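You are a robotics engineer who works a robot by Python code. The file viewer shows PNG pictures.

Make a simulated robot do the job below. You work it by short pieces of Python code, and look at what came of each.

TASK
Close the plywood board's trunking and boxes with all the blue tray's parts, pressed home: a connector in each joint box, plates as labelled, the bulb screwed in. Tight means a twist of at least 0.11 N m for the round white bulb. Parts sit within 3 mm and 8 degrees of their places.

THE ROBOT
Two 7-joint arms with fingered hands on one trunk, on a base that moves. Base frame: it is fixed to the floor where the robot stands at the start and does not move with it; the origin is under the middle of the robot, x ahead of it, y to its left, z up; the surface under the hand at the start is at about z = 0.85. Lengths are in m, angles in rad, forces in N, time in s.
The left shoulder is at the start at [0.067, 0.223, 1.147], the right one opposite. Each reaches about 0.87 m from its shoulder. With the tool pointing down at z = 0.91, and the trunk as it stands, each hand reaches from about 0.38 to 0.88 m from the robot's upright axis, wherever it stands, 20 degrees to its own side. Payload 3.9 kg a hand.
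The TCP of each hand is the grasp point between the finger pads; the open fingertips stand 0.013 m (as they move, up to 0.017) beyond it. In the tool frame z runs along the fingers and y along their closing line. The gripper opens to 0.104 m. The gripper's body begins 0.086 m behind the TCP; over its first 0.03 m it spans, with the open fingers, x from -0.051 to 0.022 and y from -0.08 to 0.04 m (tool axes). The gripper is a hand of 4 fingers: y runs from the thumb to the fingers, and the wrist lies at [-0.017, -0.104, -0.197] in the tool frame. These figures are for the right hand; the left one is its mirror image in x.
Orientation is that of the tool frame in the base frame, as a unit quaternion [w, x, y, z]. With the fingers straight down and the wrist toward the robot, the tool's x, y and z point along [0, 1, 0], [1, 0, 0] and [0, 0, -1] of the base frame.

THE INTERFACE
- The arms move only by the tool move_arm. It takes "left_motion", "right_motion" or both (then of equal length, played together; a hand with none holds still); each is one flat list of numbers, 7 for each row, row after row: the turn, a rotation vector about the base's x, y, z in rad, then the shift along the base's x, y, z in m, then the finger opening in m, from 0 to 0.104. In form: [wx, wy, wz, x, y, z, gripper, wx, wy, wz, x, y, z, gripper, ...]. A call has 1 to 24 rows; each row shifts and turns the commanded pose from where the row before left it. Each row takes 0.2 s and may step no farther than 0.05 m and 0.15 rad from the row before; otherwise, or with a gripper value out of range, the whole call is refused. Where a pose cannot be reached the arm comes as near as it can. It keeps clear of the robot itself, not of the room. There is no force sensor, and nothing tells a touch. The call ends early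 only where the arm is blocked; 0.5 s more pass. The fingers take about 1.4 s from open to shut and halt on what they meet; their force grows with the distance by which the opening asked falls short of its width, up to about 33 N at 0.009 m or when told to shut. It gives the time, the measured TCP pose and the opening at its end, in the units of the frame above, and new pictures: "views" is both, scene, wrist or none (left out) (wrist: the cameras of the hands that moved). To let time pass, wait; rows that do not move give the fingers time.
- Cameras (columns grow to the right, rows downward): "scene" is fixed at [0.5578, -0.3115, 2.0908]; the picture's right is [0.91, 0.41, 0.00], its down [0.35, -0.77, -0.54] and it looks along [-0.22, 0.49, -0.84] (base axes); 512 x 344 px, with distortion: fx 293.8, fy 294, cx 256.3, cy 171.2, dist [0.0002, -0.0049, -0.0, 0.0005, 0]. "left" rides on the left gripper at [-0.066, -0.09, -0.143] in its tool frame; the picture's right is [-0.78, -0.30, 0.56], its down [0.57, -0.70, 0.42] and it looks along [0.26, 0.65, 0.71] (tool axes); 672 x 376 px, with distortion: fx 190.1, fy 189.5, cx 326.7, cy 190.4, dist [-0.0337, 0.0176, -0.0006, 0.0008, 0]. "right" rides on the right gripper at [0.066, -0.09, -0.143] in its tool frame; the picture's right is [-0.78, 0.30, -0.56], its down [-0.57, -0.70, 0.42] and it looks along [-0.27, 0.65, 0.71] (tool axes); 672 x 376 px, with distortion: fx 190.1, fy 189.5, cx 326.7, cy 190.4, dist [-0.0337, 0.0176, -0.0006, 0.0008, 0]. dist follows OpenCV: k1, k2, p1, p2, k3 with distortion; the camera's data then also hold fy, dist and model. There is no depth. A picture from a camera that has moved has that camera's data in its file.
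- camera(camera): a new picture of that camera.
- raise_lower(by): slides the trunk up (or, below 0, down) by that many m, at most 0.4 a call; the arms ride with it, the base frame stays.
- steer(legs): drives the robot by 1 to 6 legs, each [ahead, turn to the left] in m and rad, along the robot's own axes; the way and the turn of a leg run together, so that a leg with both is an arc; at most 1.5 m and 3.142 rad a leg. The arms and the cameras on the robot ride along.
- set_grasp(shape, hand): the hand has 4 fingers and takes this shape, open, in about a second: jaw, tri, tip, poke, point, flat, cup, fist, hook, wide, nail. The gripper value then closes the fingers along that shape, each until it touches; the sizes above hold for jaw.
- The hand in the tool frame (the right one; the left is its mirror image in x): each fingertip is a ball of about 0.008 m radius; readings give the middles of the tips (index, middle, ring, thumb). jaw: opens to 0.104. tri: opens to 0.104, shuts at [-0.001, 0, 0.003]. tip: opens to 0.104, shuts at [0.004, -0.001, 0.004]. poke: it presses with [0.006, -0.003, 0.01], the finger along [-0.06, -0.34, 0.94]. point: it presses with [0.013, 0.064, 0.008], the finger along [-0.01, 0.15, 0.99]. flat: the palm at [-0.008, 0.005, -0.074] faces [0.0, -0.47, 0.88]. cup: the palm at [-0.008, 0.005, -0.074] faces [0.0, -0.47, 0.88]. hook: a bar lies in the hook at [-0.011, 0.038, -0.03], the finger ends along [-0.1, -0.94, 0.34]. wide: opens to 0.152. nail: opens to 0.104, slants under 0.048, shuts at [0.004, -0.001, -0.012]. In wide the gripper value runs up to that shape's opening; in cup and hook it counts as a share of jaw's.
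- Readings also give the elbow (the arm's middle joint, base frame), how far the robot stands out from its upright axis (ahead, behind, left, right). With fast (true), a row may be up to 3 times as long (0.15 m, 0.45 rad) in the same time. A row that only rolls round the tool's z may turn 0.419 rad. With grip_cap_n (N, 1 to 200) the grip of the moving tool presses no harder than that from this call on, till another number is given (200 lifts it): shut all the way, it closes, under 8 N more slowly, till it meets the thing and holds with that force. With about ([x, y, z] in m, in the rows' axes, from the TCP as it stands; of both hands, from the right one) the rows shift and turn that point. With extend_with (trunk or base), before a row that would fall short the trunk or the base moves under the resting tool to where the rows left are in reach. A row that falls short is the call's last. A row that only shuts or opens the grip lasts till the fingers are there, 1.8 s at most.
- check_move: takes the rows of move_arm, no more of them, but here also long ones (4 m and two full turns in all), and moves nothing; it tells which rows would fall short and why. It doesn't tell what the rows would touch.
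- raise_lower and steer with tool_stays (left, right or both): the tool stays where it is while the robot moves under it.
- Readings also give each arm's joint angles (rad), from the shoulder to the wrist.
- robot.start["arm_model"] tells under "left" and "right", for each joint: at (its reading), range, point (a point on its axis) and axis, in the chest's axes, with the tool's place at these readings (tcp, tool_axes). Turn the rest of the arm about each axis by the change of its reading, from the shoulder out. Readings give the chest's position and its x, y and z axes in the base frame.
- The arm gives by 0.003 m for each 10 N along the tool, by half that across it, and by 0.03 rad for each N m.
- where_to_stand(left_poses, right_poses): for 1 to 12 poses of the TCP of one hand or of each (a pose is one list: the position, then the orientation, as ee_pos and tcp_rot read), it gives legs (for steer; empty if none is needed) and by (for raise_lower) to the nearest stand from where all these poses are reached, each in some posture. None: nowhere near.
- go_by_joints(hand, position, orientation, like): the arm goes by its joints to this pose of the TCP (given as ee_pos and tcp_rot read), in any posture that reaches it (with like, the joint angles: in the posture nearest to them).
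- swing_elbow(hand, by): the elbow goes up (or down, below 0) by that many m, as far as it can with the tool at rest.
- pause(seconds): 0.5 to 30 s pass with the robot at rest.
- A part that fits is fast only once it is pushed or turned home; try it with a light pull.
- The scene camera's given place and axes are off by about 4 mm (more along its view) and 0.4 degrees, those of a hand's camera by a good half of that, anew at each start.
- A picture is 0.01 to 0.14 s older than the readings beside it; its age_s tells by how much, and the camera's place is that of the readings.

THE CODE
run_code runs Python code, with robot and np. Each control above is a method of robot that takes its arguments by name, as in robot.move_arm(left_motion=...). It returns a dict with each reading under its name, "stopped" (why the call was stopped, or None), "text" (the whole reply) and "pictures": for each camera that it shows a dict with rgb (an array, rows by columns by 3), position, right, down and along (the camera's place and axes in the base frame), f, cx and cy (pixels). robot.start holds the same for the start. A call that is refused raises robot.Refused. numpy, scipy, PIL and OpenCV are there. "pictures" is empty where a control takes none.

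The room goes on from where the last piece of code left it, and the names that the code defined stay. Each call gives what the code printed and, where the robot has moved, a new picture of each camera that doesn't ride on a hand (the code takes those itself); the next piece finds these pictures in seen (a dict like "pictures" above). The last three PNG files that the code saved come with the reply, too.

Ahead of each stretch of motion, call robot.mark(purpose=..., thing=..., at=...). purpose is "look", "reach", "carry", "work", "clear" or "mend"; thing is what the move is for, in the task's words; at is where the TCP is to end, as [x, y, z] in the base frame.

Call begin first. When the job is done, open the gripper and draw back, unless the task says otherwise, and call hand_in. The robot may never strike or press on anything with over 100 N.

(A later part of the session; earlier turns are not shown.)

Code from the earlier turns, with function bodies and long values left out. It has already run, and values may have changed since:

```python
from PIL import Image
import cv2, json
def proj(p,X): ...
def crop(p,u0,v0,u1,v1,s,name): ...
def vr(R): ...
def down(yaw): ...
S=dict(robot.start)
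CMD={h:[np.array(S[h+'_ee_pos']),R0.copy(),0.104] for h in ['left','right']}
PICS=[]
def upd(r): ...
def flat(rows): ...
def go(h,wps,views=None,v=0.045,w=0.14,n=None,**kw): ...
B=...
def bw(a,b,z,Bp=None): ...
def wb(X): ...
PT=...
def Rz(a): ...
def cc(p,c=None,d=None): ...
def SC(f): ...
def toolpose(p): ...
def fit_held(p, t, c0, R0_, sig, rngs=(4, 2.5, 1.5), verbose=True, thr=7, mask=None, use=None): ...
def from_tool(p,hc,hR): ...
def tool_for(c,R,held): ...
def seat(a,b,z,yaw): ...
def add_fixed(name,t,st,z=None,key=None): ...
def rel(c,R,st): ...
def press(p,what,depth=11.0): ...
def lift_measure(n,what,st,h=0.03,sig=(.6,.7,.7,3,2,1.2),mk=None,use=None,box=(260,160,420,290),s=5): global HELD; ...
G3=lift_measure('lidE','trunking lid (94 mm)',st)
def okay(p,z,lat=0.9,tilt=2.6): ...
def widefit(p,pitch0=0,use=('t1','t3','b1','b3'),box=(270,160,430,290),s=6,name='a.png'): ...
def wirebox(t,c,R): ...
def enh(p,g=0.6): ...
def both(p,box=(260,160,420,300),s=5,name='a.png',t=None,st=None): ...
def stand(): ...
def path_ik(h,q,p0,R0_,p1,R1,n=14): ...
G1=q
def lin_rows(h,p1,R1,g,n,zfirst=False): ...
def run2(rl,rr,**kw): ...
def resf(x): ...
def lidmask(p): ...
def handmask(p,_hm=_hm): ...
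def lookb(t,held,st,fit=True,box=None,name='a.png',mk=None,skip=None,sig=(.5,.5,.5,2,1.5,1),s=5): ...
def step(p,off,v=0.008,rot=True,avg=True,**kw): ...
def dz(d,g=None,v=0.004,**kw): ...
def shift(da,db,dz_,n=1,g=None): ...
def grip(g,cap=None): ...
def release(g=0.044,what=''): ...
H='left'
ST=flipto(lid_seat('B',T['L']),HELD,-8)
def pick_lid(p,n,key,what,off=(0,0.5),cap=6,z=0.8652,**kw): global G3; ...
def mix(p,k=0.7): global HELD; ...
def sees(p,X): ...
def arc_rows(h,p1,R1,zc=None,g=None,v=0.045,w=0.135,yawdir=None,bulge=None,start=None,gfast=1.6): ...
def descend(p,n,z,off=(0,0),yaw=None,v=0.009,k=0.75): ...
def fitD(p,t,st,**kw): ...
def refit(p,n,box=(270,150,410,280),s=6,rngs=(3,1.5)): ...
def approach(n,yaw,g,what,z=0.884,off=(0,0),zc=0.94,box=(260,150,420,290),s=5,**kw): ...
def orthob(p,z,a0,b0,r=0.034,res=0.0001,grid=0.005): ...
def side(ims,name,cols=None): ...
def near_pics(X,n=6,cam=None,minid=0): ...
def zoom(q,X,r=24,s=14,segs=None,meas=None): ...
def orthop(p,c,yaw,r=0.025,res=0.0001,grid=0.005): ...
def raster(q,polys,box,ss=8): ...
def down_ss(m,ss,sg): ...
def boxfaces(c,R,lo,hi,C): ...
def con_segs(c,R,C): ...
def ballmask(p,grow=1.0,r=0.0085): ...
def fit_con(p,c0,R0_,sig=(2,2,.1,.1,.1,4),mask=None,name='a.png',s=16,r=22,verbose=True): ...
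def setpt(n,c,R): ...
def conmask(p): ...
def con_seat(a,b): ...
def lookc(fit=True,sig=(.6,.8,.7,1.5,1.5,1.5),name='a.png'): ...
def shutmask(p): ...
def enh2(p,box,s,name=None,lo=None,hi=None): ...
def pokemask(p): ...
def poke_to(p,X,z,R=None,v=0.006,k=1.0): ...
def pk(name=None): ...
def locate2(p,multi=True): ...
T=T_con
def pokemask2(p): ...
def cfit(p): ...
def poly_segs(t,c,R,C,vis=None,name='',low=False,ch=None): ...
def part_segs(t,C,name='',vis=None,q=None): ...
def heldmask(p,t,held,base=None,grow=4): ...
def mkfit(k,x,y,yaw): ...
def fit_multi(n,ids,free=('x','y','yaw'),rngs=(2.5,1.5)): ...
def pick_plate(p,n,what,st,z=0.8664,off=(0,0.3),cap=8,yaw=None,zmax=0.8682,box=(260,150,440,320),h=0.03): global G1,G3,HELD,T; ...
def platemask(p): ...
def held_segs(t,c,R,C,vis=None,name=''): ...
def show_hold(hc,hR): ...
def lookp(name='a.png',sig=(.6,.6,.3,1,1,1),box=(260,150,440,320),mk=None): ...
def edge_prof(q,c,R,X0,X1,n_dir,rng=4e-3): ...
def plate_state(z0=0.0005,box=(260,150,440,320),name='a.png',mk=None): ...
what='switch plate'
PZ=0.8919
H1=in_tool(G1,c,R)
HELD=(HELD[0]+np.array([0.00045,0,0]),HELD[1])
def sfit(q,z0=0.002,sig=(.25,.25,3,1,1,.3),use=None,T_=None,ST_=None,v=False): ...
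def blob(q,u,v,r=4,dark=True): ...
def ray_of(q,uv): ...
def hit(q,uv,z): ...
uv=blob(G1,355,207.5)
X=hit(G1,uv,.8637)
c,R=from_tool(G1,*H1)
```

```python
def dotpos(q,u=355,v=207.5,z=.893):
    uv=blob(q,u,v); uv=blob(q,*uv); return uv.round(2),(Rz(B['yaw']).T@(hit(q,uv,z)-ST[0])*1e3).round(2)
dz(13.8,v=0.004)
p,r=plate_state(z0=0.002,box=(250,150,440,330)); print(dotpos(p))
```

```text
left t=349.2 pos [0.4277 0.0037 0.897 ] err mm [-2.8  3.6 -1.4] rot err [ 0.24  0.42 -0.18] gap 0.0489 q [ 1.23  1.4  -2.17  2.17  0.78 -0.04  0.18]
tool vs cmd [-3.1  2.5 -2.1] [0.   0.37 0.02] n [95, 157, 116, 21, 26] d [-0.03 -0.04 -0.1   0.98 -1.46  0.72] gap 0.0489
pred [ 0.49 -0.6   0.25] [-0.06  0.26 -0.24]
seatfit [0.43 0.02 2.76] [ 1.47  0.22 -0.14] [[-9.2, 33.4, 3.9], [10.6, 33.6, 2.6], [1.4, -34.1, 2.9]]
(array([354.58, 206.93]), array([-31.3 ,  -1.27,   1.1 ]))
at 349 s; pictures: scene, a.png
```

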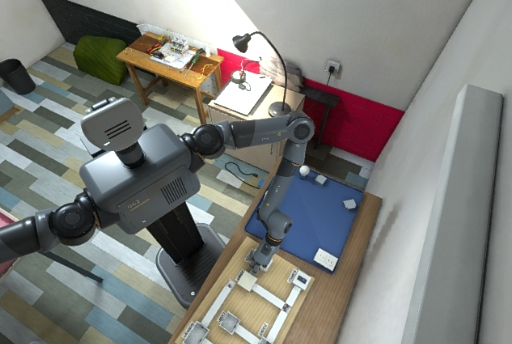

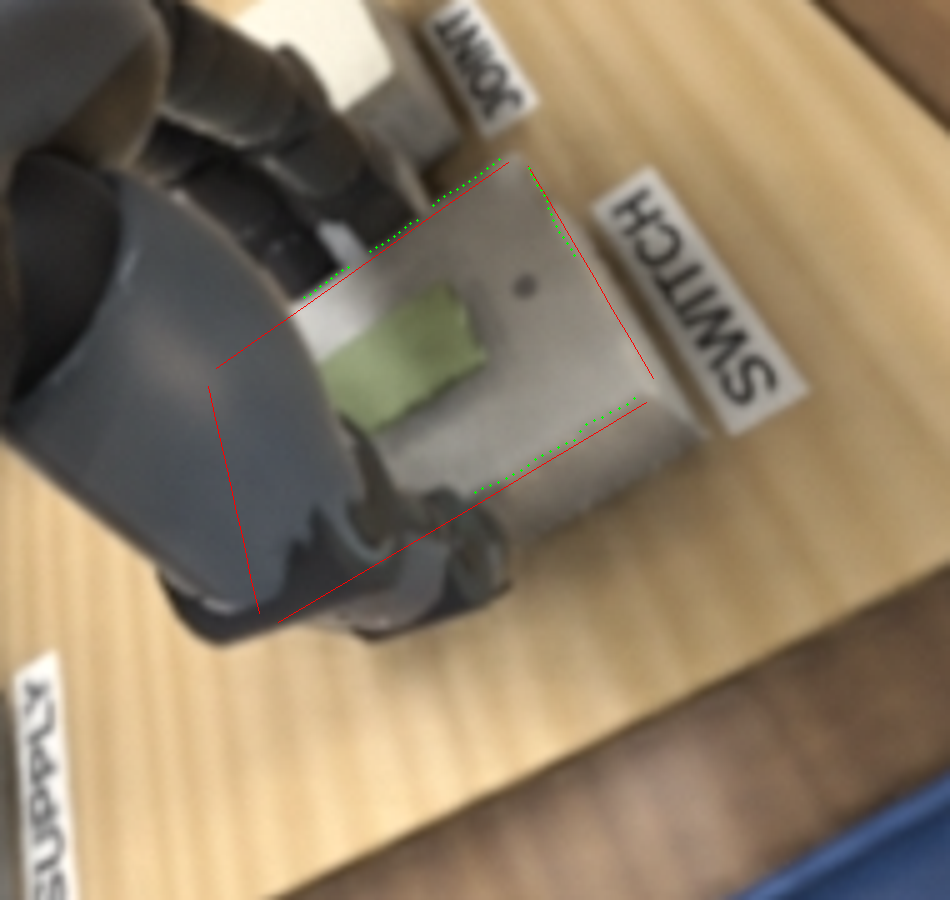

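```python
dz(0.9,v=0.004)
p,r=plate_state(z0=0.002,box=(250,150,440,330)); print(dotpos(p))
```

```text
left t=349.8 pos [0.4285 0.0049 0.8997] err mm [-2.   4.8  0.4] rot err [ 0.23  0.3  -0.18] gap 0.0489 q [ 1.24  1.4  -2.18  2.17  0.78 -0.04  0.18]
tool vs cmd [-3.1  2.4  0.1] [0.05 0.19 0.17] n [94, 149, 116, 24, 26] d [ 0.05 -0.01 -0.    0.9  -1.44 -0.43] gap 0.0489
pred [ 0.5  -0.69  3.38] [ 0.02  0.08 -0.1 ]
seatfit [0.8  0.21 4.85] [-1.54 -0.01  0.53] [[-9.2, 33.4, 3.9], [10.6, 33.6, 2.6], [1.4, -34.1, 2.9]]
(array([353.75, 206.67]), array([-30.02,  -4.12,   1.1 ]))
at 350 s; pictures: scene, a.png
```

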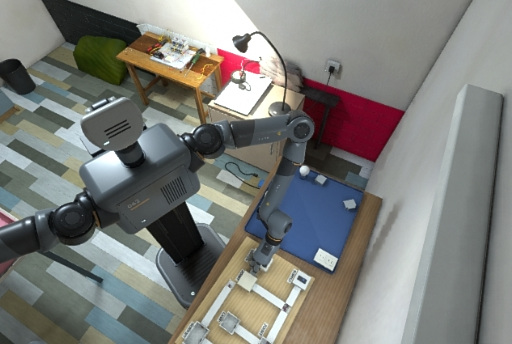

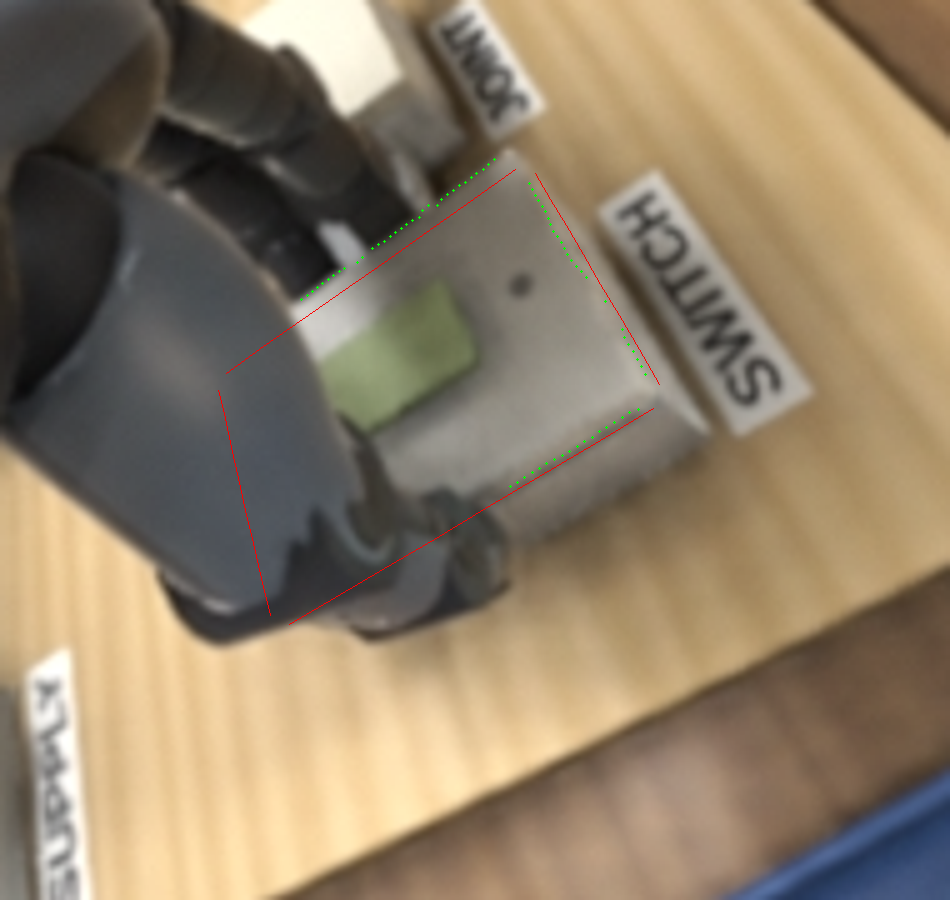

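```python
robot.mark(purpose='mend',thing=what,at=[float(x) for x in tool_for(*ST,HELD)[0]])
dz(-4.0,v=0.004)
p,r=plate_state(z0=0.002,box=(250,150,440,330)); print(dotpos(p))
grip(0.066)
p,r=plate_state(z0=0.002,box=(250,150,440,330)); print(dotpos(p))
```

```text
left t=350.2 pos [0.4278 0.004  0.8966] err mm [-2.7  3.9  1.3] rot err [ 0.23  0.3  -0.18] gap 0.0489 q [ 1.23  1.4  -2.16  2.17  0.77 -0.05  0.18]
tool vs cmd [-3.2  3.1  1.6] [0.07 0.21 0.08] n [94, 162, 116, 21, 26] d [-0.04 -0.07 -0.1  -0.23 -0.51  0.58] gap 0.0489
pred [ 0.32 -0.01  0.84] [ 0.03  0.1  -0.18]
seatfit [0.78 0.08 3.24] [ 1.49 -0.02 -0.03] [[-9.2, 33.4, 3.9], [10.6, 33.6, 2.6], [1.4, -34.1, 2.9]]
(array([353.79, 206.73]), array([-30.78,  -1.69,   1.1 ]))
left t=351.7 pos [0.4287 0.0035 0.8958] err mm [-1.8  3.4  0.5] rot err [ 0.23  0.3  -0.18] gap 0.0666 q [ 1.22  1.4  -2.16  2.16  0.77 -0.05  0.18]
tool vs cmd [-3.4  3.2  0.2] [0.16 0.19 0.12] n [99, 161, 116, 20, 26] d [ 0.02 -0.06 -0.06 -0.46 -0.77 -0.04] gap 0.0666
pred [ 0.02  0.1  -0.53] [ 0.13  0.1  -0.14]
seatfit [0.56 0.02 3.96] [ 1.15 -0.63  0.1 ] [[-10.6, 41.5, 4.1], [11.5, 41.1, 3.4], [0.4, -42.5, 3.0]]
(array([353.02, 205.77]), array([-31.17,  -2.05,   1.1 ]))
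at 352 s; pictures: scene, a.png
```

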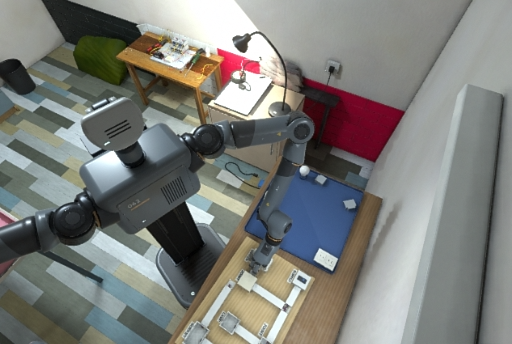

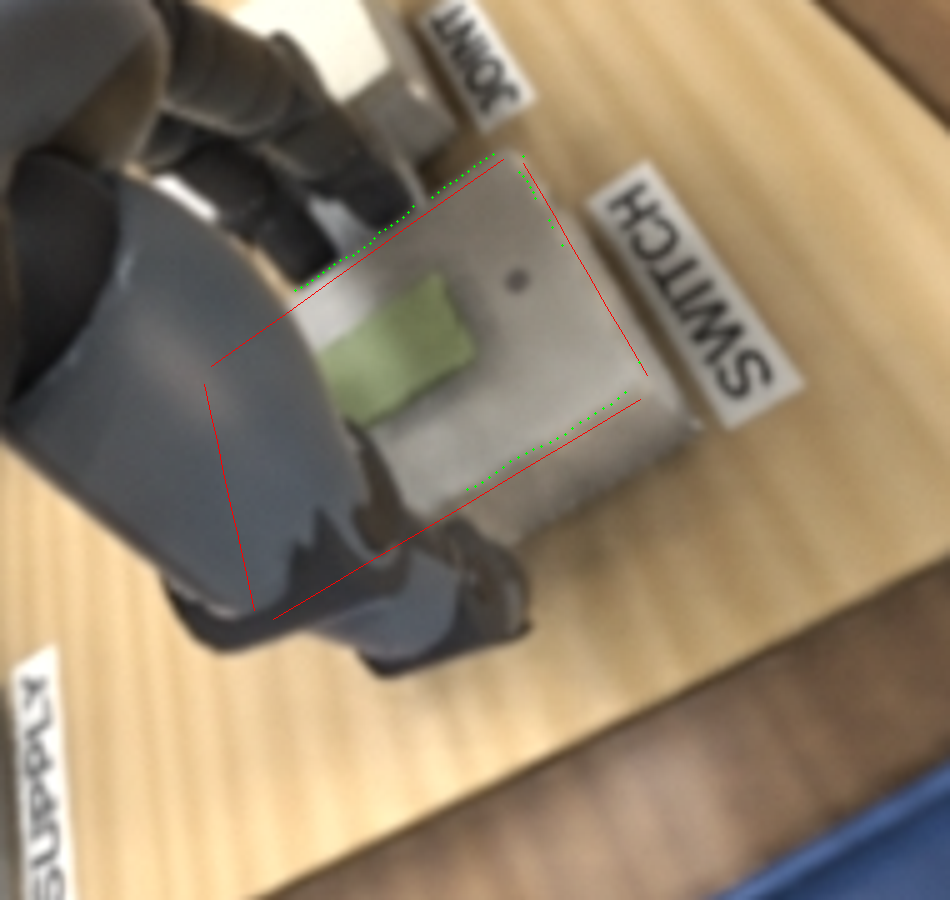

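```python
robot.mark(purpose='work',thing=what,at=[float(ST[0][0]),float(ST[0][1]),0.910])
p0=CMD[H][0].copy()
go(H,[(p0+[0,0,0.022],None,0.066),(p0+[0,0,0.023],None,0.022)],v=0.01)
upd(robot.pause(seconds=0.5))
p,r=plate_state(z0=0.002,box=(250,150,440,330))
tp,tR=toolpose(p); print([((wb(tp+tR@p['tips'][i])-wb(ST[0]))*1e3).round(1) for i in (0,1,3)])
```

```text
left t=353.0 pos [0.4272 0.0053 0.9184] err mm [-3.3  5.2  0.1] rot err [ 0.23  0.3  -0.18] gap 0.0379 q [ 1.37  1.43 -2.28  2.22  0.81 -0.04  0.18]
tool vs cmd [-2.8  5.1  1. ] [0.12 0.28 0.06] n [94, 141, 116, 45, 30] d [-0.01 -0.04 -0.1  -0.53 -1.04  0.48] gap 0.0228
pred [ 0.37  2.05 23.24] [ 0.07  0.18 -0.2 ]
seatfit [0.61 0.17 0.9 ] [-0.44  0.74  0.34] [[-8.0, 16.5, 4.4], [11.4, 16.5, 2.8], [-1.2, -17.2, 2.1]]
[array([ -8.9, -14.9,  23. ]), array([ 10.5, -14.9,  24.4]), array([-2.1, 18.8, 25.3])]
at 354 s; pictures: scene, a.png
```

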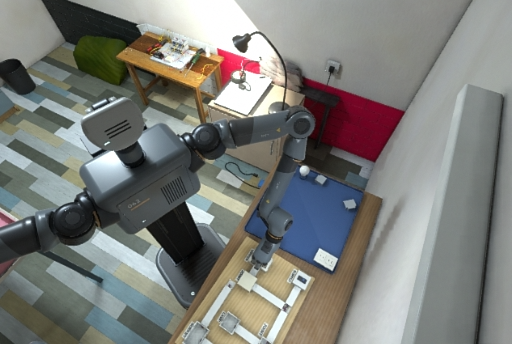

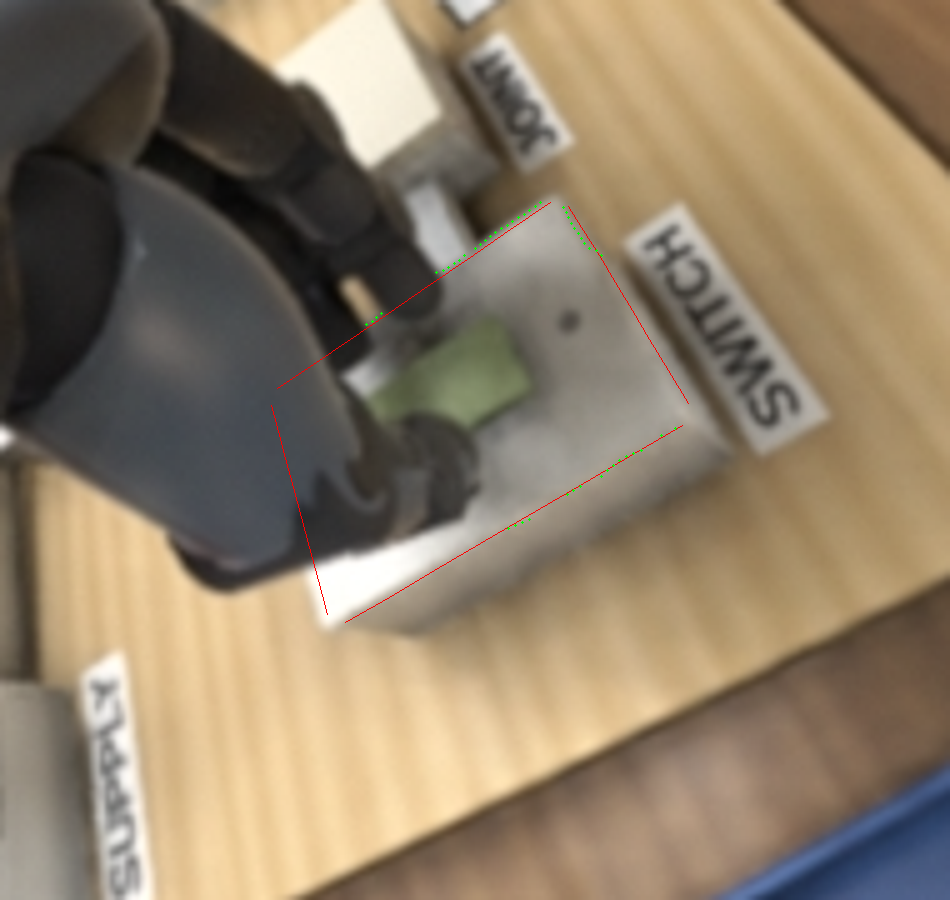

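```python
print(dotpos(p,364,214))
p0=CMD[H][0].copy(); d_=Rz(B['yaw'])@np.array([0.0005,-0.0017,0])
go(H,[(p0+d_+[0,0,-0.007],None,0.027),(p0+d_+[0,0,-0.0235],None,0.027)],v=0.003)
p,r=plate_state(z0=0.002,box=(250,150,440,330))
tp,tR=toolpose(p); print([((wb(tp+tR@p['tips'][i])-wb(ST[0]))*1e3).round(1) for i in (0,1,3)])
uv=proj(cc(p),np.array([ST[0]+Rz(B['yaw'])@np.array([-31,-1.2,1.1])*1e-3]))[0]; print(uv,dotpos(p,*uv))
```

```text
(array([363.42, 213.84]), array([-31.1 ,  -0.62,   1.1 ]))
left t=356.1 pos [ 0.4274 -0.001   0.9099] err mm [-3.3  0.7 15.1] rot err [ 0.66 -0.19 -0.3 ] gap 0.0265 q [ 1.29  1.4  -2.2   2.19  0.79 -0.07  0.19]
tool vs cmd [-3.6  0.1 15.4] [ 0.48 -0.37  0.05] n [98, 155, 116, 41, 25] d [-0.02 -0.01 -0.09  0.83 -0.05  0.23] gap 0.0265
pred [ 0.8  -4.71 14.16] [ 0.52 -0.42 -0.21]
seatfit [ 0.4  -0.08  2.38] [2.44 0.91 0.05] [[-7.2, 19.1, 3.5], [11.1, 21.1, 3.7], [0.9, -24.9, 2.3]]
[array([ -7.7, -24.2,  14.5]), array([ 10.6, -26.3,  14.3]), array([ 0.5, 19.7, 16.2])]
[362.57542793 215.21489619] (array([363.26, 215.03]), array([-31.67,  -0.97,   1.1 ]))
at 356 s; pictures: scene, a.png
```

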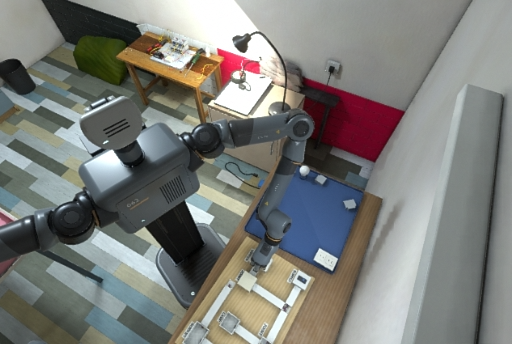

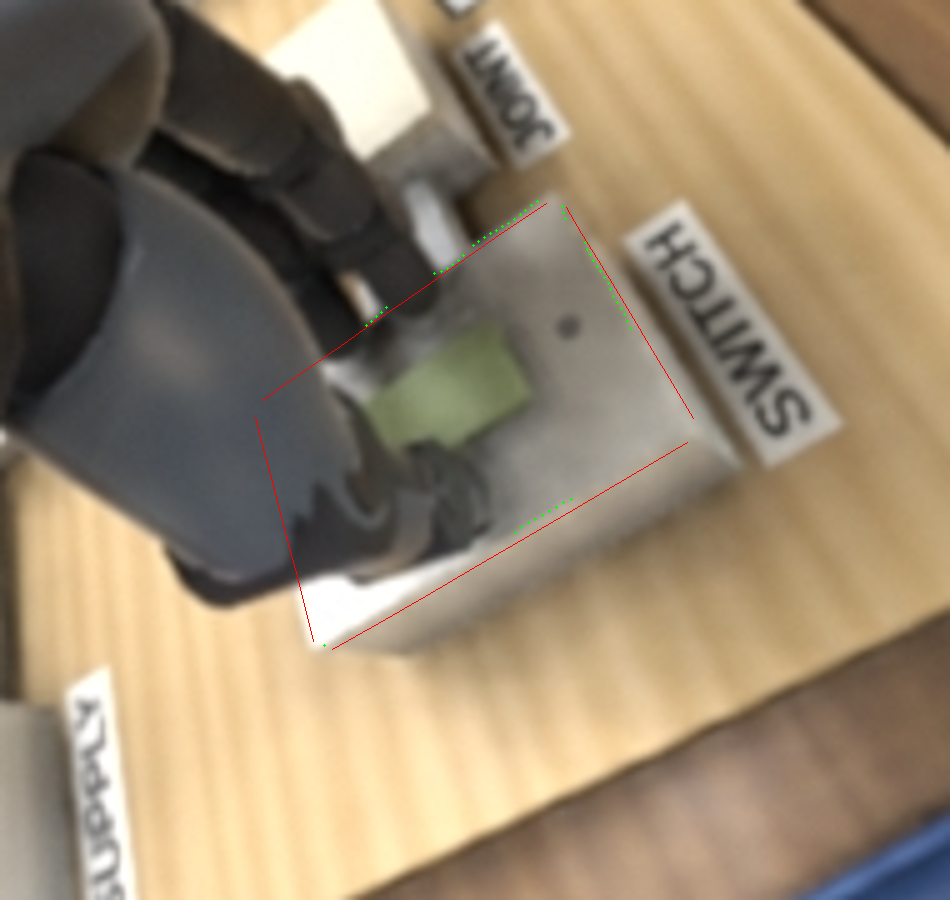

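```python
def patch(q,a0,b0,z,ra=0.035,rb=0.045,res=0.00025):
    aa,bb=np.meshgrid(np.arange(-ra,ra,res),np.arange(-rb,rb,res),indexing='ij')
    X=bw(a0,b0,z)[None]+(Rz(B['yaw'])@np.stack([aa.ravel(),bb.ravel(),0*aa.ravel()])).T
    uv=proj(cc(q),X).astype(np.float32); g=np.asarray(q['rgb']).astype(np.float32).mean(2)
    return cv2.remap(g,uv[:,0].reshape(aa.shape),uv[:,1].reshape(aa.shape),cv2.INTER_CUBIC)
def reg(A,B_,res=0.25):
    hp=lambda x:(x-cv2.GaussianBlur(x,(0,0),10))/cv2.GaussianBlur(x,(0,0),20)
    W=np.eye(2,3,dtype=np.float32); cc_,W=cv2.findTransformECC(hp(A),hp(B_),W,cv2.MOTION_TRANSLATION,(3,100,1e-5),None,5)
    return np.array([W[1,2],W[0,2]])*res,cc_
ids=list(range(226,len(PICS))); ref=None; ims=[]
for i in ids:
    q=PICS[i]; P_=patch(q,B['a2']-0.058,B['bsw'],.861,ra=0.010,rb=0.028)
    if ref is None: ref=P_
    s,c_=reg(ref,P_); uv=proj(cc(q),np.array([ST[0]+Rz(B['yaw'])@np.array([-31,-1.2,1.1])*1e-3]))[0]; d_=dotpos(q,*uv)[1]
    print(i,q['t'],'label shift',s.round(2),round(c_,3),'dot',d_[:2],'corr',(d_[:2]-s).round(2)); ims.append(Image.fromarray(np.clip(P_,0,255).astype(np.uint8)).convert('RGB'))
side(ims,'a.png',4)
```

```text
226 346.8 label shift [-0. -0.] 1.0 dot [-31.72  -1.29] corr [-31.72  -1.29]
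227 348.1 label shift [ 0.07 -0.17] 0.994 dot [-31.74  -1.3 ] corr [-31.81  -1.13]
228 349.2 label shift [ 0.58 -0.12] 0.991 dot [-31.3   -1.27] corr [-31.88  -1.15]
229 349.8 label shift [ 0.19 -0.7 ] 0.992 dot [-30.02  -4.12] corr [-30.21  -3.42]
230 350.2 label shift [ 0.4  -0.05] 0.995 dot [-30.78  -1.69] corr [-31.18  -1.64]
231 351.7 label shift [ 0.17 -0.52] 0.992 dot [-31.17  -2.05] corr [-31.34  -1.53]
232 353.8 label shift [0.31 0.64] 0.984 dot [-31.1   -0.62] corr [-31.41  -1.26]
233 356.1 label shift [ 0.19 -0.05] 0.987 dot [-31.67  -0.97] corr [-31.86  -0.92]
at 356 s; pictures: a.png
```

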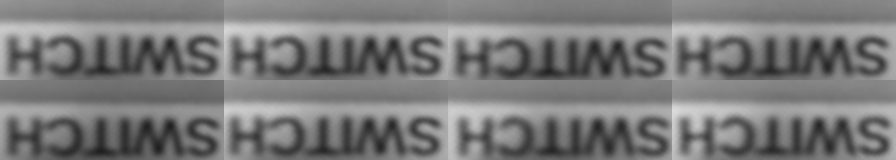

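```python
q0=np.array(S['left_joint angles']); P0,R0c,_=CMD['left']
t=PT['cov2']; Pp=np.array([t['x'],t['y'],0.868]); Pj=bw(B['a1'],B['bj'],0.896); print(Pj)
for y in (-122.3,-32.3,57.7):
    mid=np.array([0.47,0.25,0.95]); ym=(-98+y)/2
    r1=path_ik('left',q0,P0,R0c,mid,down(ym)); r2=path_ik('left',r1[0],mid,down(ym),Pp,down(y)); print(y,r1[1:],r2[0].round(2),r2[1:])
    for y2 in (-98,-8):
        ym=(y+y2)/2; mid=np.array([0.5,0.12,0.95]); r3=path_ik('left',r2[0],Pp,down(y),mid,down(ym)); r4=path_ik('left',r3[0],mid,down(ym),Pj,down(y2)); print('   ->',y2,r3[1:],r4[0].round(2),r4[1:])
for y in (-122.3,57.7):
    rows=arc_rows('left',Pp+[0,0,0.022],down(y),0.955,0.066,bulge=[0.03,0]); print(len(rows), robot.check_move(left_motion=flat(rows[:24]))['text'][:400])
```

```text
[ 0.56912422 -0.27156161  0.896     ]
-122.3 (np.float64(0.0), np.float64(0.16), array([0.31, 0.41, 1.41])) [ 0.46  1.71 -2.07  1.27  0.01  1.1  -0.07] (np.float64(0.0), np.float64(0.5), array([0.31, 0.42, 1.36]))
   -> -98 (np.float64(0.0), np.float64(0.52), array([0.36, 0.38, 1.38])) [ 1.24  0.46 -1.91  0.79 -0.37  0.57  1.72] (np.float64(0.0), np.float64(0.65), array([0.44, 0.08, 1.26]))
   -> -8 (np.float64(0.0), np.float64(0.34), array([0.32, 0.41, 1.39])) [ 0.96  0.36 -1.41  1.25  0.39 -1.21  1.71] (np.float64(0.0), np.float64(0.34), array([0.41, 0.09, 1.19]))
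-32.3 (np.float64(0.0), np.float64(0.32), array([0.27, 0.42, 1.44])) [ 0.33  1.86 -2.07  1.82  1.4   0.81  0.03] (np.float64(0.0), np.float64(0.37), array([0.29, 0.42, 1.4 ]))
   -> -98 (np.float64(0.0), np.float64(0.05), array([0.36, 0.33, 1.46])) [-1.15  2.57  0.7   1.59  1.23  0.32  0.51] (np.float64(0.4373), np.float64(0.0), array([0.4 , 0.25, 1.47]))
   -> -8 (np.float64(0.2432), np.float64(0.0), array([0.39, 0.32, 1.47])) [ 2.19 -0.4  -2.57  1.45  2.33 -0.08  2.05] (np.float64(0.3215), np.float64(0.0), array([ 0.24, -0.13,  1.41]))
57.7 (np.float64(0.0), np.float64(0.01), array([0.11, 0.46, 1.3 ])) [-0.77  0.    0.51  2.02 -0.12 -0.99  0.98] (np.float64(0.0), np.float64(0.18), array([-0.01,  0.25,  1.12]))
   -> -98 (np.float64(0.0), np.float64(0.18), array([0.08, 0.27, 1.08])) [ 0.7   0.1  -0.41  1.03  0.86 -1.15 -0.86] (np.float64(0.0), np.float64(0.24), array([0.35, 0.07, 1.14]))
   -> -8 (np.float64(0.0), np.float64(0.26), array([0.09, 0.22, 1.06])) [ 0.62  0.08 -0.83  1.13 -0.11 -1.26  1.3 ] (np.float64(0.0), np.float64(0.38), array([0.32, 0.07, 1.11]))
15 every row is in reach
left fingertips at the last pose, as now bent (base frame): [[0.349, 0.464, 0.887], [0.364, 0.452, 0.887], [0.395, 0.465, 0.945], [0.379, 0.495, 0.888]]
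24 every row is in reach
left fingertips at the last pose, as now bent (base frame): [[0.383, 0.486, 0.887], [0.368, 0.498, 0.887], [0.337, 0.485, 0.945], [0.352, 0.455, 0.888]]
at 356 s; pictures: scene
```

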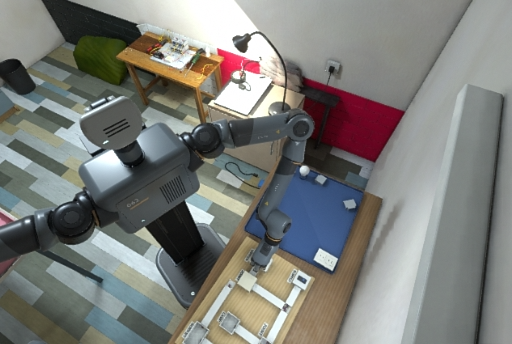

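```python
X=np.array([0.447,0.48,0.90]); L=[]
for q in PICS:
    if q.get('cam')!='left' or 'd' not in q: continue
    try: c_=cc(q)
    except: continue
    d=X-np.array(c_['position']); zc_=d@np.array(c_['along'])
    if zc_<0.05: continue
    uv=proj(c_,X[None])[0]
    if 30<uv[0]<640 and 30<uv[1]<346 and not handmask(q)[int(uv[1]),int(uv[0])]: L.append((round(float(np.linalg.norm(d)),3),q['id'],uv.round(0).tolist(),np.round(c_['position'],3).tolist()))
L.sort(); 
for l in L[:40]: print(l)
```

```text
at 356 s; pictures: none, as the robot has not moved
```

```python
X=np.array([0.447,0.48,0.90]); L=near_pics(X,30)
for l in L: print(l)
PI={q['id']:q for q in PICS}
side([zoom(PI[l[1]],X,r=45,s=5) for l in L[:9]],'a.png',3)
```

```text
Traceback (most recent call last):
  File "code230", line 4, in <module>
    side([zoom(PI[l[1]],X,r=45,s=5) for l in L[:9]],'a.png',3)
    ~~~~^^^^^^^^^^^^^^^^^^^^^^^^^^^^^^^^^^^^^^^^^^^^^^^^^^^^^^
  File "code152", line 18, in side
    cols=cols or len(ims); w=max(i.width for i in ims);h=max(i.height for i in ims)
                             ~~~^^^^^^^^^^^^^^^^^^^^^^
ValueError: max() iterable argument is empty
at 356 s; pictures: none, as the robot has not moved
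```

```python
L=[]
for q in PICS:
    if q['cam']=='scene': continue
    c_=cc(q); d=X-np.array(c_['position']); zc_=d@np.array(c_['along'])
    if zc_<0.25*np.linalg.norm(d): continue
    uv=proj(c_,X[None])[0]
    if 10<uv[0]<662 and 10<uv[1]<366: L.append((round(float(np.linalg.norm(d)),3),q['id'],q['cam'],'d' in q,uv.round(0).tolist(),np.round(c_['position'],3).tolist()))
L.sort()
for l in L[:30]: print(l)
if L: side([zoom(PI[l[1]],X,r=45,s=5) for l in L[:9]],'a.png',3)
```

```text
(0.282, 186, 'left', True, [199.0, 300.0], [0.324, 0.259, 1.024])
(0.286, 1, 'left', True, [317.0, 247.0], [0.324, 0.351, 1.123])
(0.305, 187, 'left', True, [168.0, 308.0], [0.316, 0.227, 1.008])
(0.33, 221, 'left', True, [164.0, 302.0], [0.385, 0.175, 1.01])
(0.33, 222, 'left', True, [164.0, 302.0], [0.385, 0.175, 1.01])
(0.335, 220, 'left', True, [186.0, 298.0], [0.381, 0.179, 1.033])
(0.34, 223, 'left', True, [190.0, 301.0], [0.385, 0.176, 1.04])
(0.357, 190, 'left', True, [163.0, 290.0], [0.305, 0.172, 1.013])
(0.357, 191, 'left', True, [162.0, 290.0], [0.306, 0.172, 1.012])
(0.36, 189, 'left', True, [173.0, 291.0], [0.307, 0.173, 1.026])
(0.363, 188, 'left', True, [194.0, 313.0], [0.302, 0.187, 1.058])
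(0.364, 192, 'left', False, [178.0, 290.0], [0.305, 0.172, 1.031])
(0.451, 206, 'left', True, [167.0, 224.0], [0.314, 0.062, 1.009])
(0.452, 205, 'left', True, [166.0, 224.0], [0.315, 0.062, 1.01])
(0.457, 204, 'left', True, [181.0, 225.0], [0.313, 0.064, 1.031])
(0.461, 207, 'left', True, [185.0, 228.0], [0.313, 0.062, 1.04])
(0.498, 167, 'left', True, [138.0, 264.0], [0.561, 0.008, 1.012])
(0.498, 168, 'left', True, [139.0, 263.0], [0.561, 0.008, 1.013])
(0.501, 166, 'left', True, [150.0, 269.0], [0.56, 0.01, 1.03])
(0.503, 169, 'left', False, [153.0, 264.0], [0.561, 0.008, 1.033])
at 356 s; pictures: a.png
```

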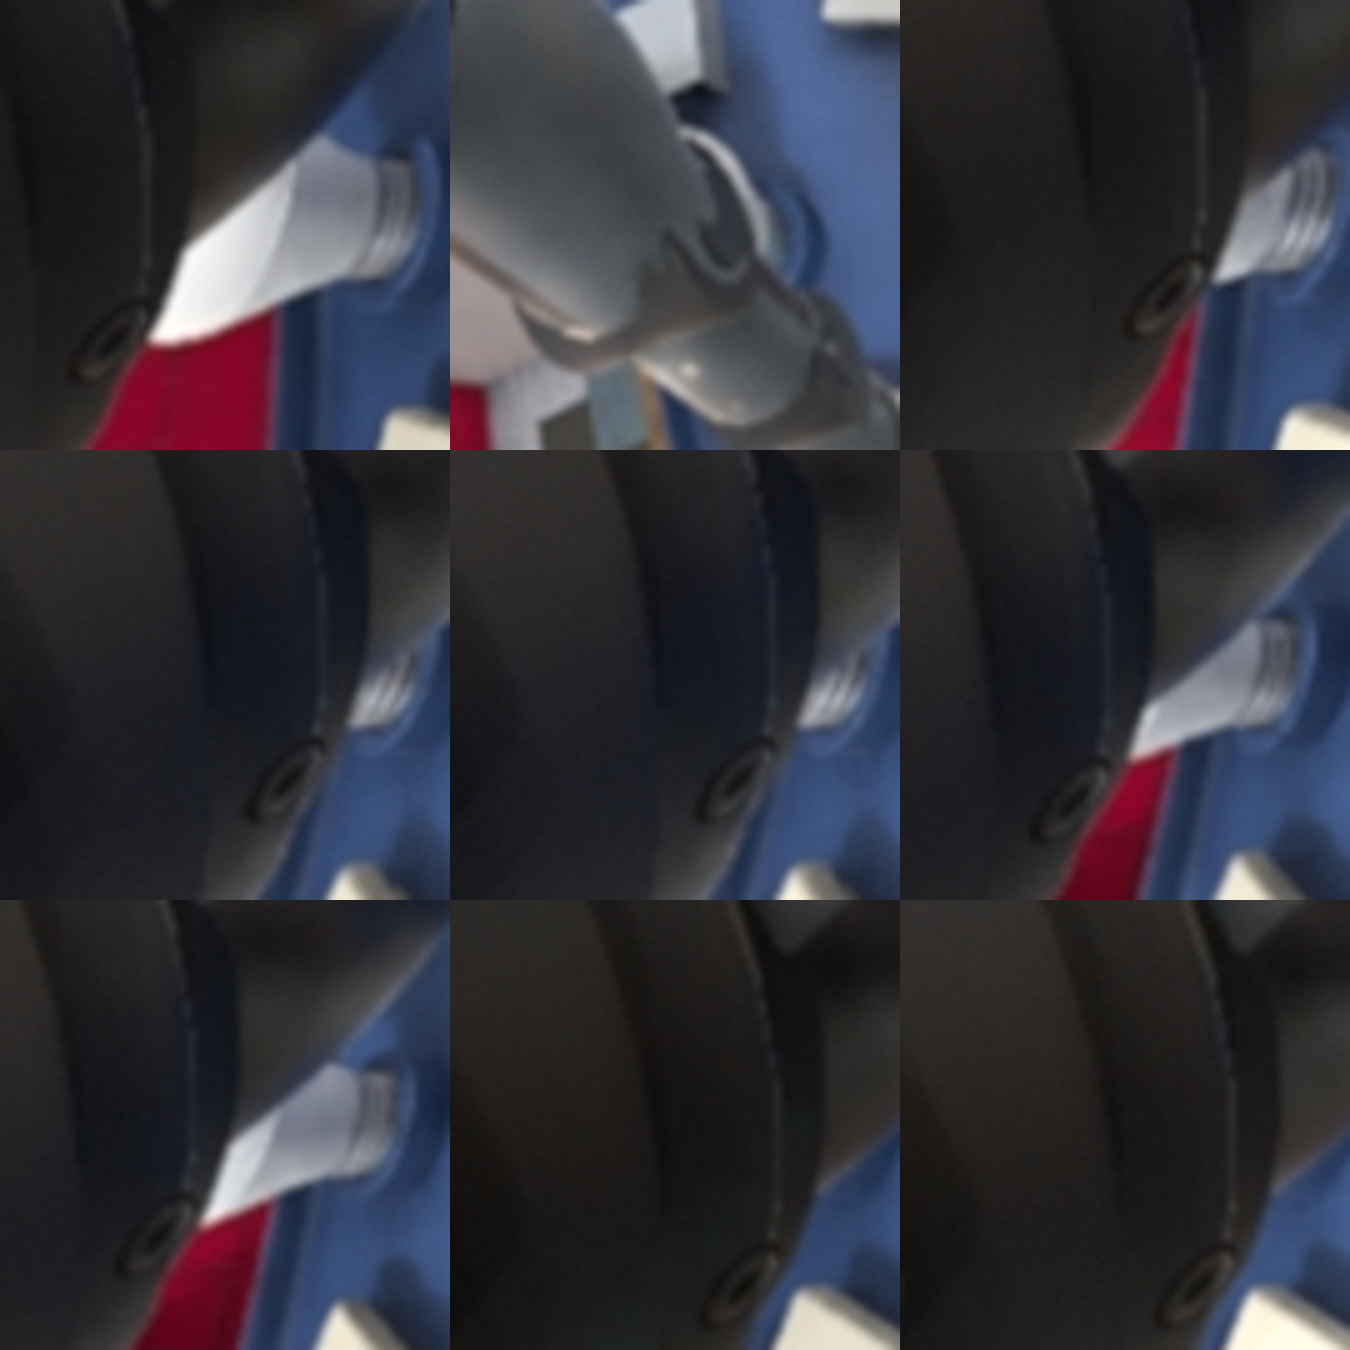

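```python
def ring_segs(x,y,prof,n=24,R=np.eye(3),z0=0):
    out=[]
    for z,r in prof:
        P=[np.array([x,y,z0])+R@np.array([r*np.cos(a),r*np.sin(a),z]) for a in np.linspace(0,2*np.pi,n+1)]
        out+= [(P[i],P[i+1]) for i in range(n)]
    return out
def draw(q,segs,box,s,col=(255,0,0),gam=1.0):
    from PIL import ImageDraw
    a=np.asarray(q['rgb']).astype(float); a=(a/255)**gam*255
    I=Image.fromarray(a.astype(np.uint8)).crop(box).resize(((box[2]-box[0])*s,(box[3]-box[1])*s),Image.BICUBIC); D=ImageDraw.Draw(I); c_=cc(q)
    for sg in segs:
        uv=(proj(c_,np.array([sg[0],sg[1]]))+0.5-np.array(box[:2]))*s; D.line([tuple(uv[0]),tuple(uv[1])],fill=col)
    return I
prof=[(.8605,.0135),(.8705,.0135),(.89,.02),(.91,.025),(.93,.002)]
sg=ring_segs(.447,.48,prof)
sc=[q for q in PICS if q['cam']=='scene']; print([(q['id'],'d' in q) for q in sc])
qs=dict(seen['scene']); qs['cam']='scene'; qs['d']=sc[0].get('d'); print(proj(cc(qs),X[None]))
side([draw(PI[186],sg,(160,260,250,350),8),draw(PI[1],sg,(280,205,370,295),8),draw(qs,sg,(290,157,320,187),24),draw(PI[223],sg,(150,260,240,350),8)],'a.png',2)
```

```text
[(0, False), (5, True), (6, False), (10, False), (51, False), (63, False), (102, False), (110, False)]
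[[303.74227522 170.11450314]]
at 356 s; pictures: a.png
```

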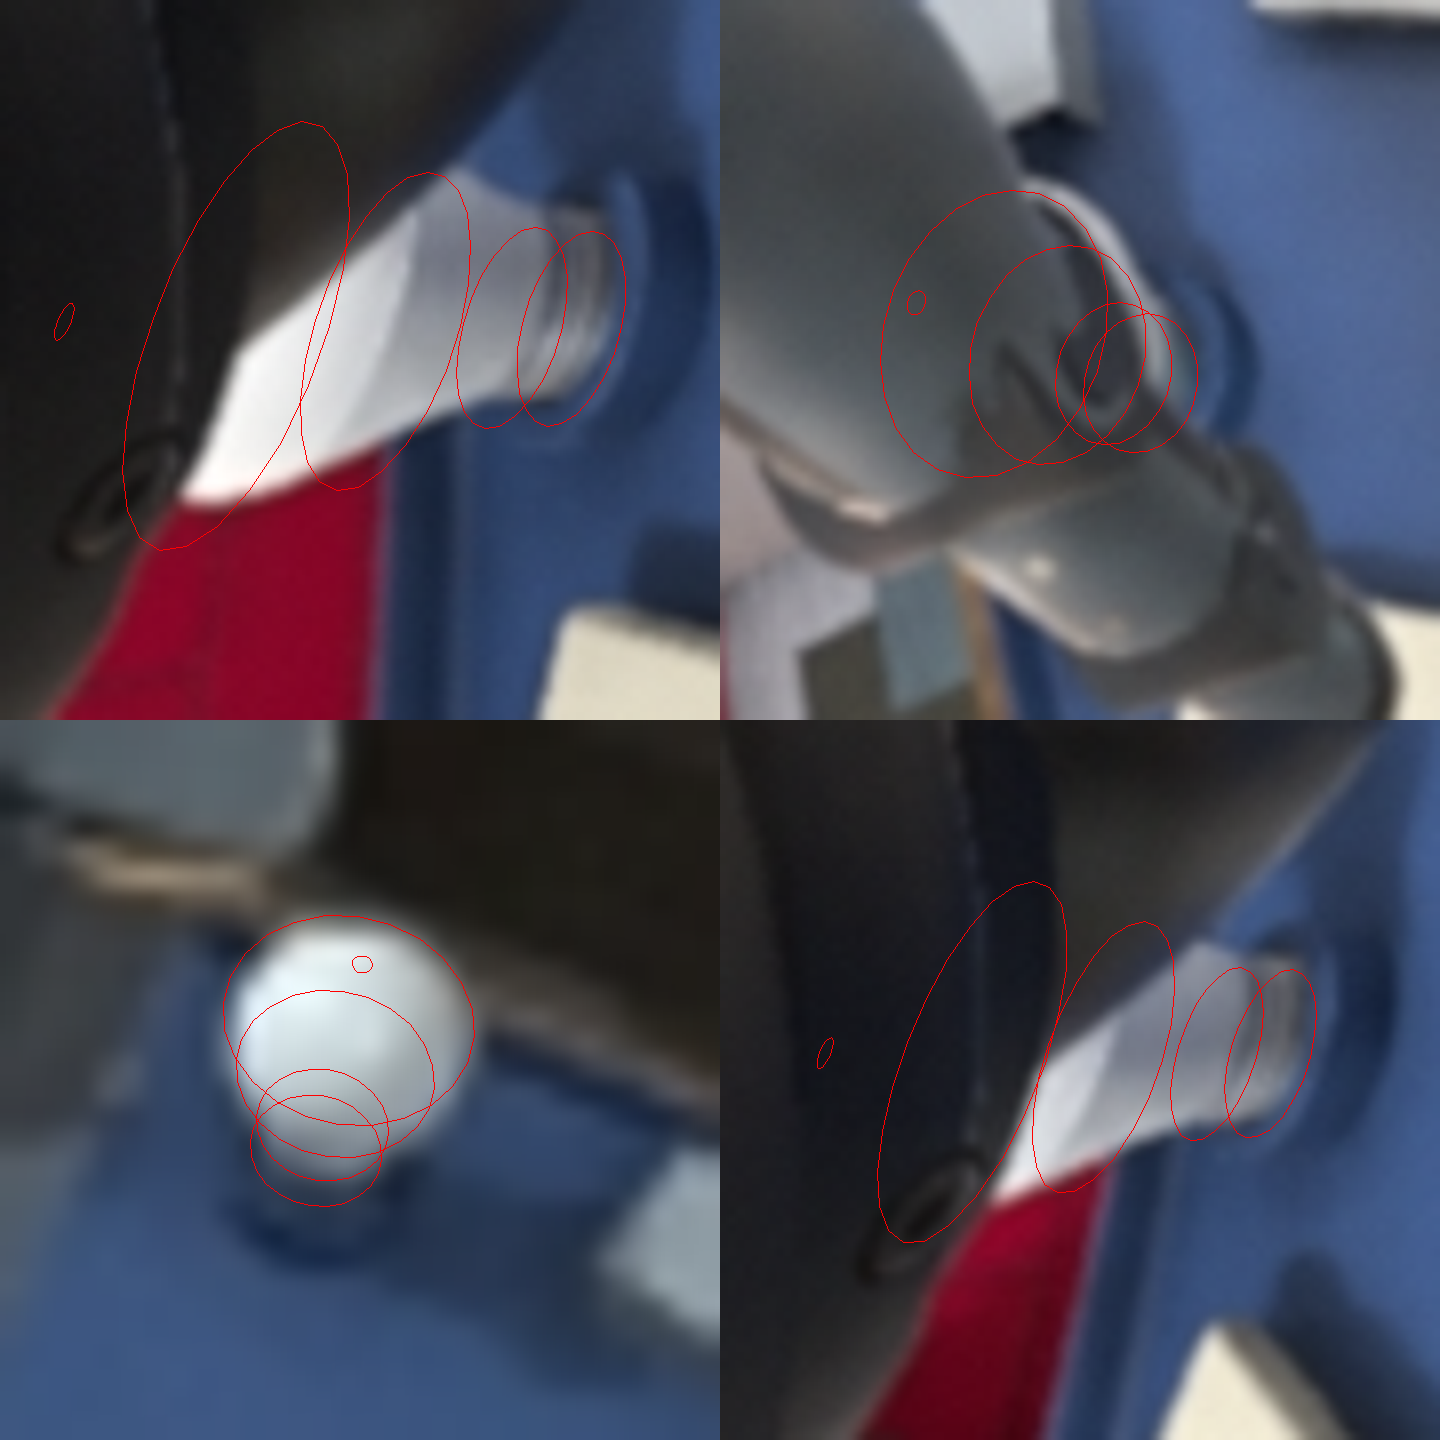

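```python
robot.mark(purpose='clear',thing=what,at=[float(x) for x in CMD[H][0]+[0,0,0.024]])
dz(24,v=0.012)
q=lookb(T,HELD,ST,fit=False)
P_=patch(q,B['a2']-0.058,B['bsw'],.861,ra=0.010,rb=0.028); s,c_=reg(ref,P_); uv=proj(cc(q),np.array([ST[0]+Rz(B['yaw'])@np.array([-31,-1.2,1.1])*1e-3]))[0]; d_=dotpos(q,*uv)[1]
cor=d_[:2]-s; print('corr',cor.round(2),'(latched -31.86 -0.92, loose -31.41 -1.26)')
```

```text
left t=357.1 pos [0.4279 0.0022 0.9201] err mm [-2.8  3.9  1.3] rot err [ 0.23  0.3  -0.18] gap 0.0259 q [ 1.36  1.43 -2.26  2.22  0.81 -0.05  0.18]
tool vs cmd [-4.   3.   0.2] [0.08 0.18 0.  ] n [91, 139, 116, 37, 26] d [-0.05 -0.05 -0.11 -0.91  0.25 -0.66] gap 0.0259
pred [ 0.03 -1.9  22.99] [ 0.04  0.07 -0.26]
corr [-31.9  -1. ] (latched -31.86 -0.92, loose -31.41 -1.26)
at 357 s; pictures: scene
```

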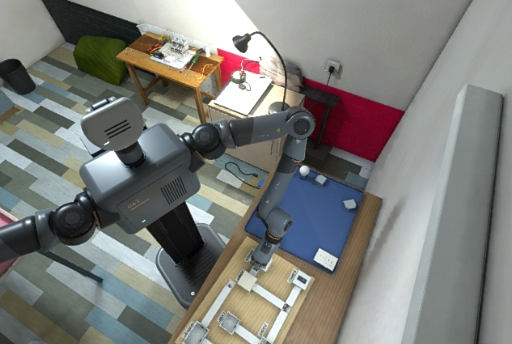

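```python
add_fixed('switch',T,ST,0.8935)
what='joint box cover (by the lamp)'
p=approach('cov2',-122.3,0.066,what,z=0.892,zc=0.95,box=(240,130,440,320),s=5)
crop(p,0,0,672,376,2,'b.png')
```

```text
left t=361.7 pos [0.3677 0.4724 0.8948] err mm [-1.6  3.9  2.8] rot err [ 0.08 -0.14  0.03] gap 0.0687 q [ 0.46  1.82 -1.7   1.41  2.86 -1.11 -2.82]
cov2 moved 1.0 -1.0 0.1 pts 39 tool vs cmd [-0.7  2.7  2. ] tips [[-9.2, 40.5, 3.9], [11.3, 40.2, 4.4], [0.2, -41.8, 3.2]]
at 362 s; pictures: scene, a.png, b.png
```

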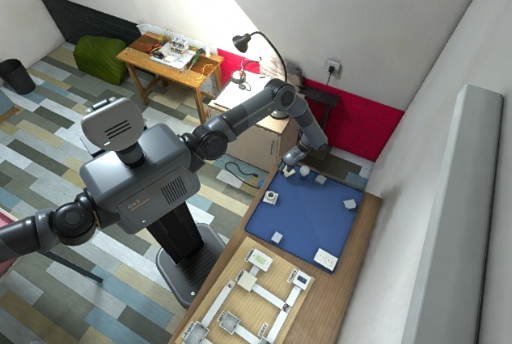

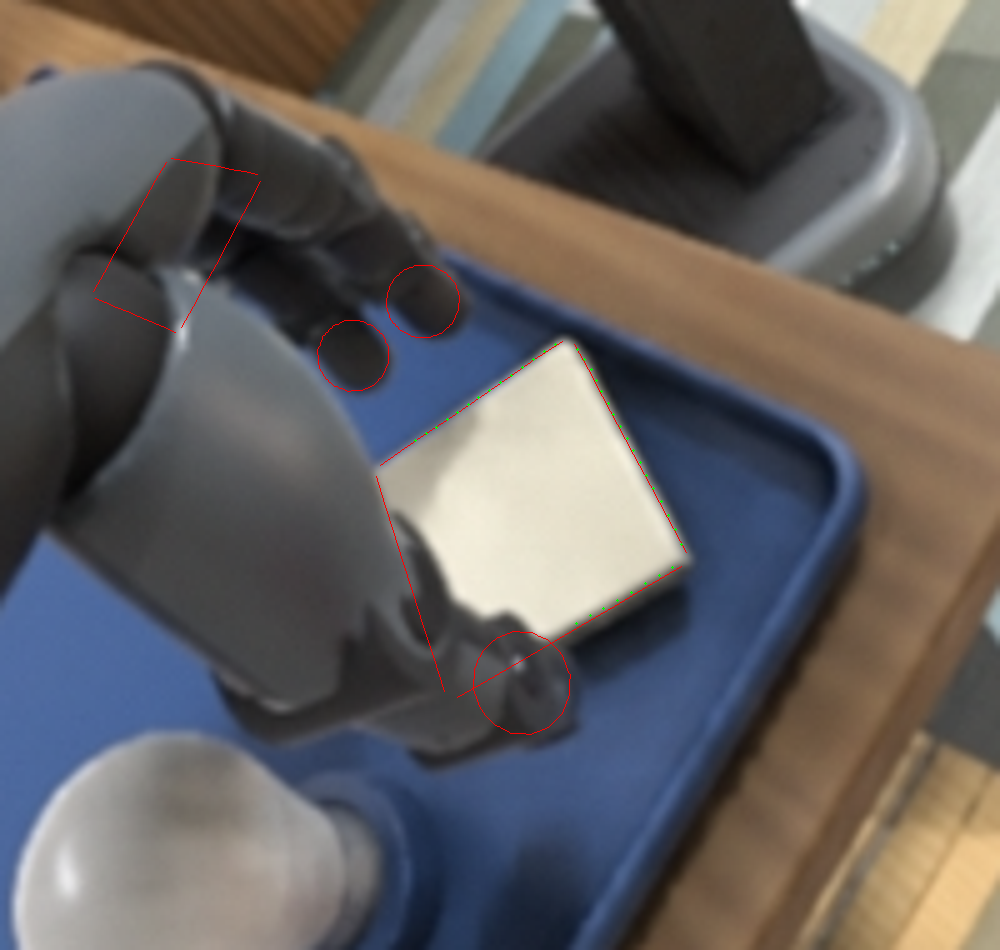

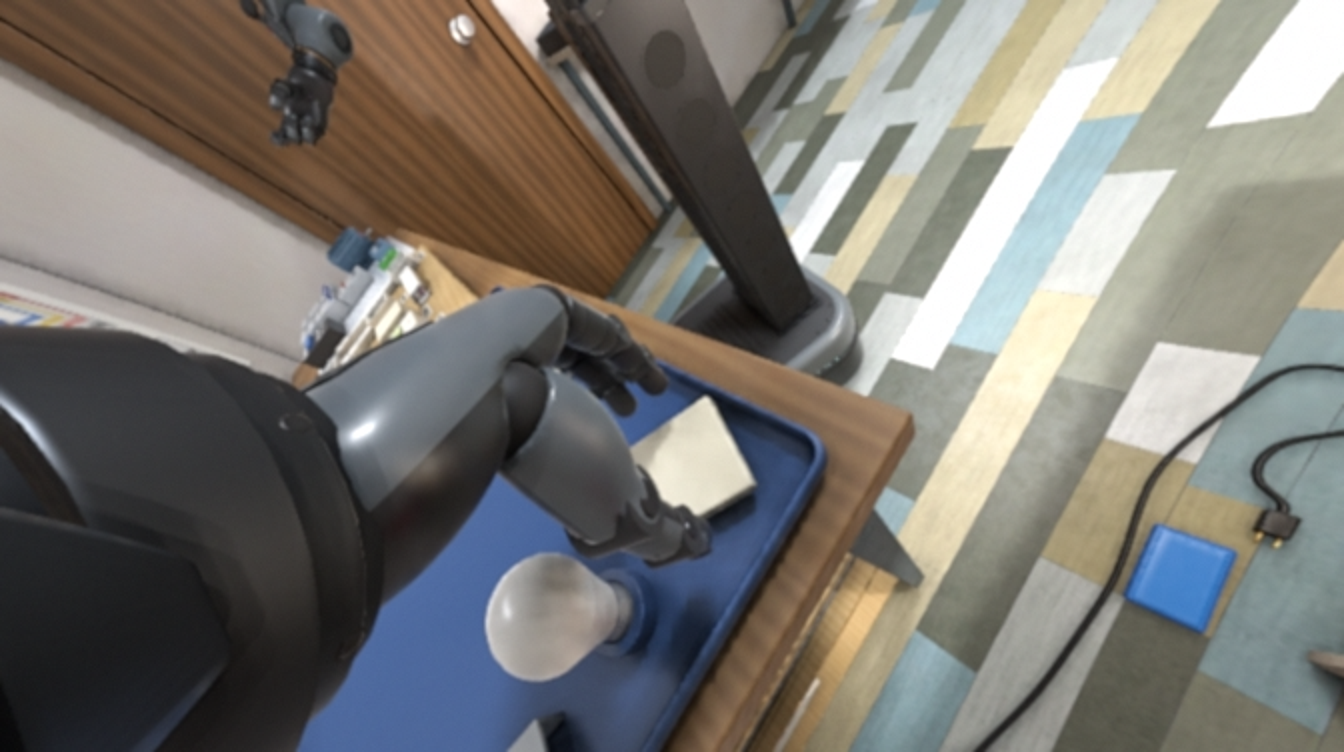

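```python
BULBPIC=p['id']; print(BULBPIC)
# near rim's inner top edge from the picture
for uv in [(240+470/5,130+270/5),(240+620/5,130+340/5),(240+790/5,130+425/5)]: print(hit(p,uv,.860).round(4))
t=PT['cov2']; R=down(-122.3); c0=np.array([t['x'],t['y'],.8664])+R@np.array([0.002,0.0003,0])
print([ (c0+R@p['tips'][i]).round(4) for i in (0,1,3)])
r1=lin_rows if False else None
st=seat(B['a1'],B['bj'],PZ,0)
def chk(wps,h='left'):
    p0,R0_,g=CMD[h]; rows=[]
    for pp,RR in wps:
        rows.append(list(vr(RR@R0_.T))+list(np.array(pp)-p0)+[g]); p0,R0_=np.array(pp),RR
    print(robot.check_move(**{h+'_motion':flat(np.array(rows))})['text'][:700])
chk([(c0,R),(c0+[0,0,.08],R),([0.47,0.12,.95],down(-65)),(st[0]+[0,0,.05],down(-8)),(st[0],down(-8))])
chk([(c0,R),(c0+[0,0,.08],R),([0.47,0.12,.95],down(-110)),(st[0]+[0,0,.05],down(-98)),(st[0],down(-98))])
```

```text
235
[0.3224 0.4224 0.86  ]
[0.3249 0.4719 0.86  ]
[0.3281 0.5142 0.86  ]
[array([0.3407, 0.4395, 0.8625]), array([0.3582, 0.4288, 0.862 ]), array([0.3927, 0.504 , 0.8632])]
every row is in reach
left fingertips at the last pose, as now bent (base frame): [[0.606, -0.283, 0.889], [0.609, -0.262, 0.889], [0.565, -0.237, 0.947], [0.526, -0.262, 0.89]]
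every row is in reach
left fingertips at the last pose, as now bent (base frame): [[0.552, -0.306, 0.889], [0.573, -0.309, 0.889], [0.598, -0.265, 0.947], [0.573, -0.226, 0.89]]
at 362 s; pictures: scene
```

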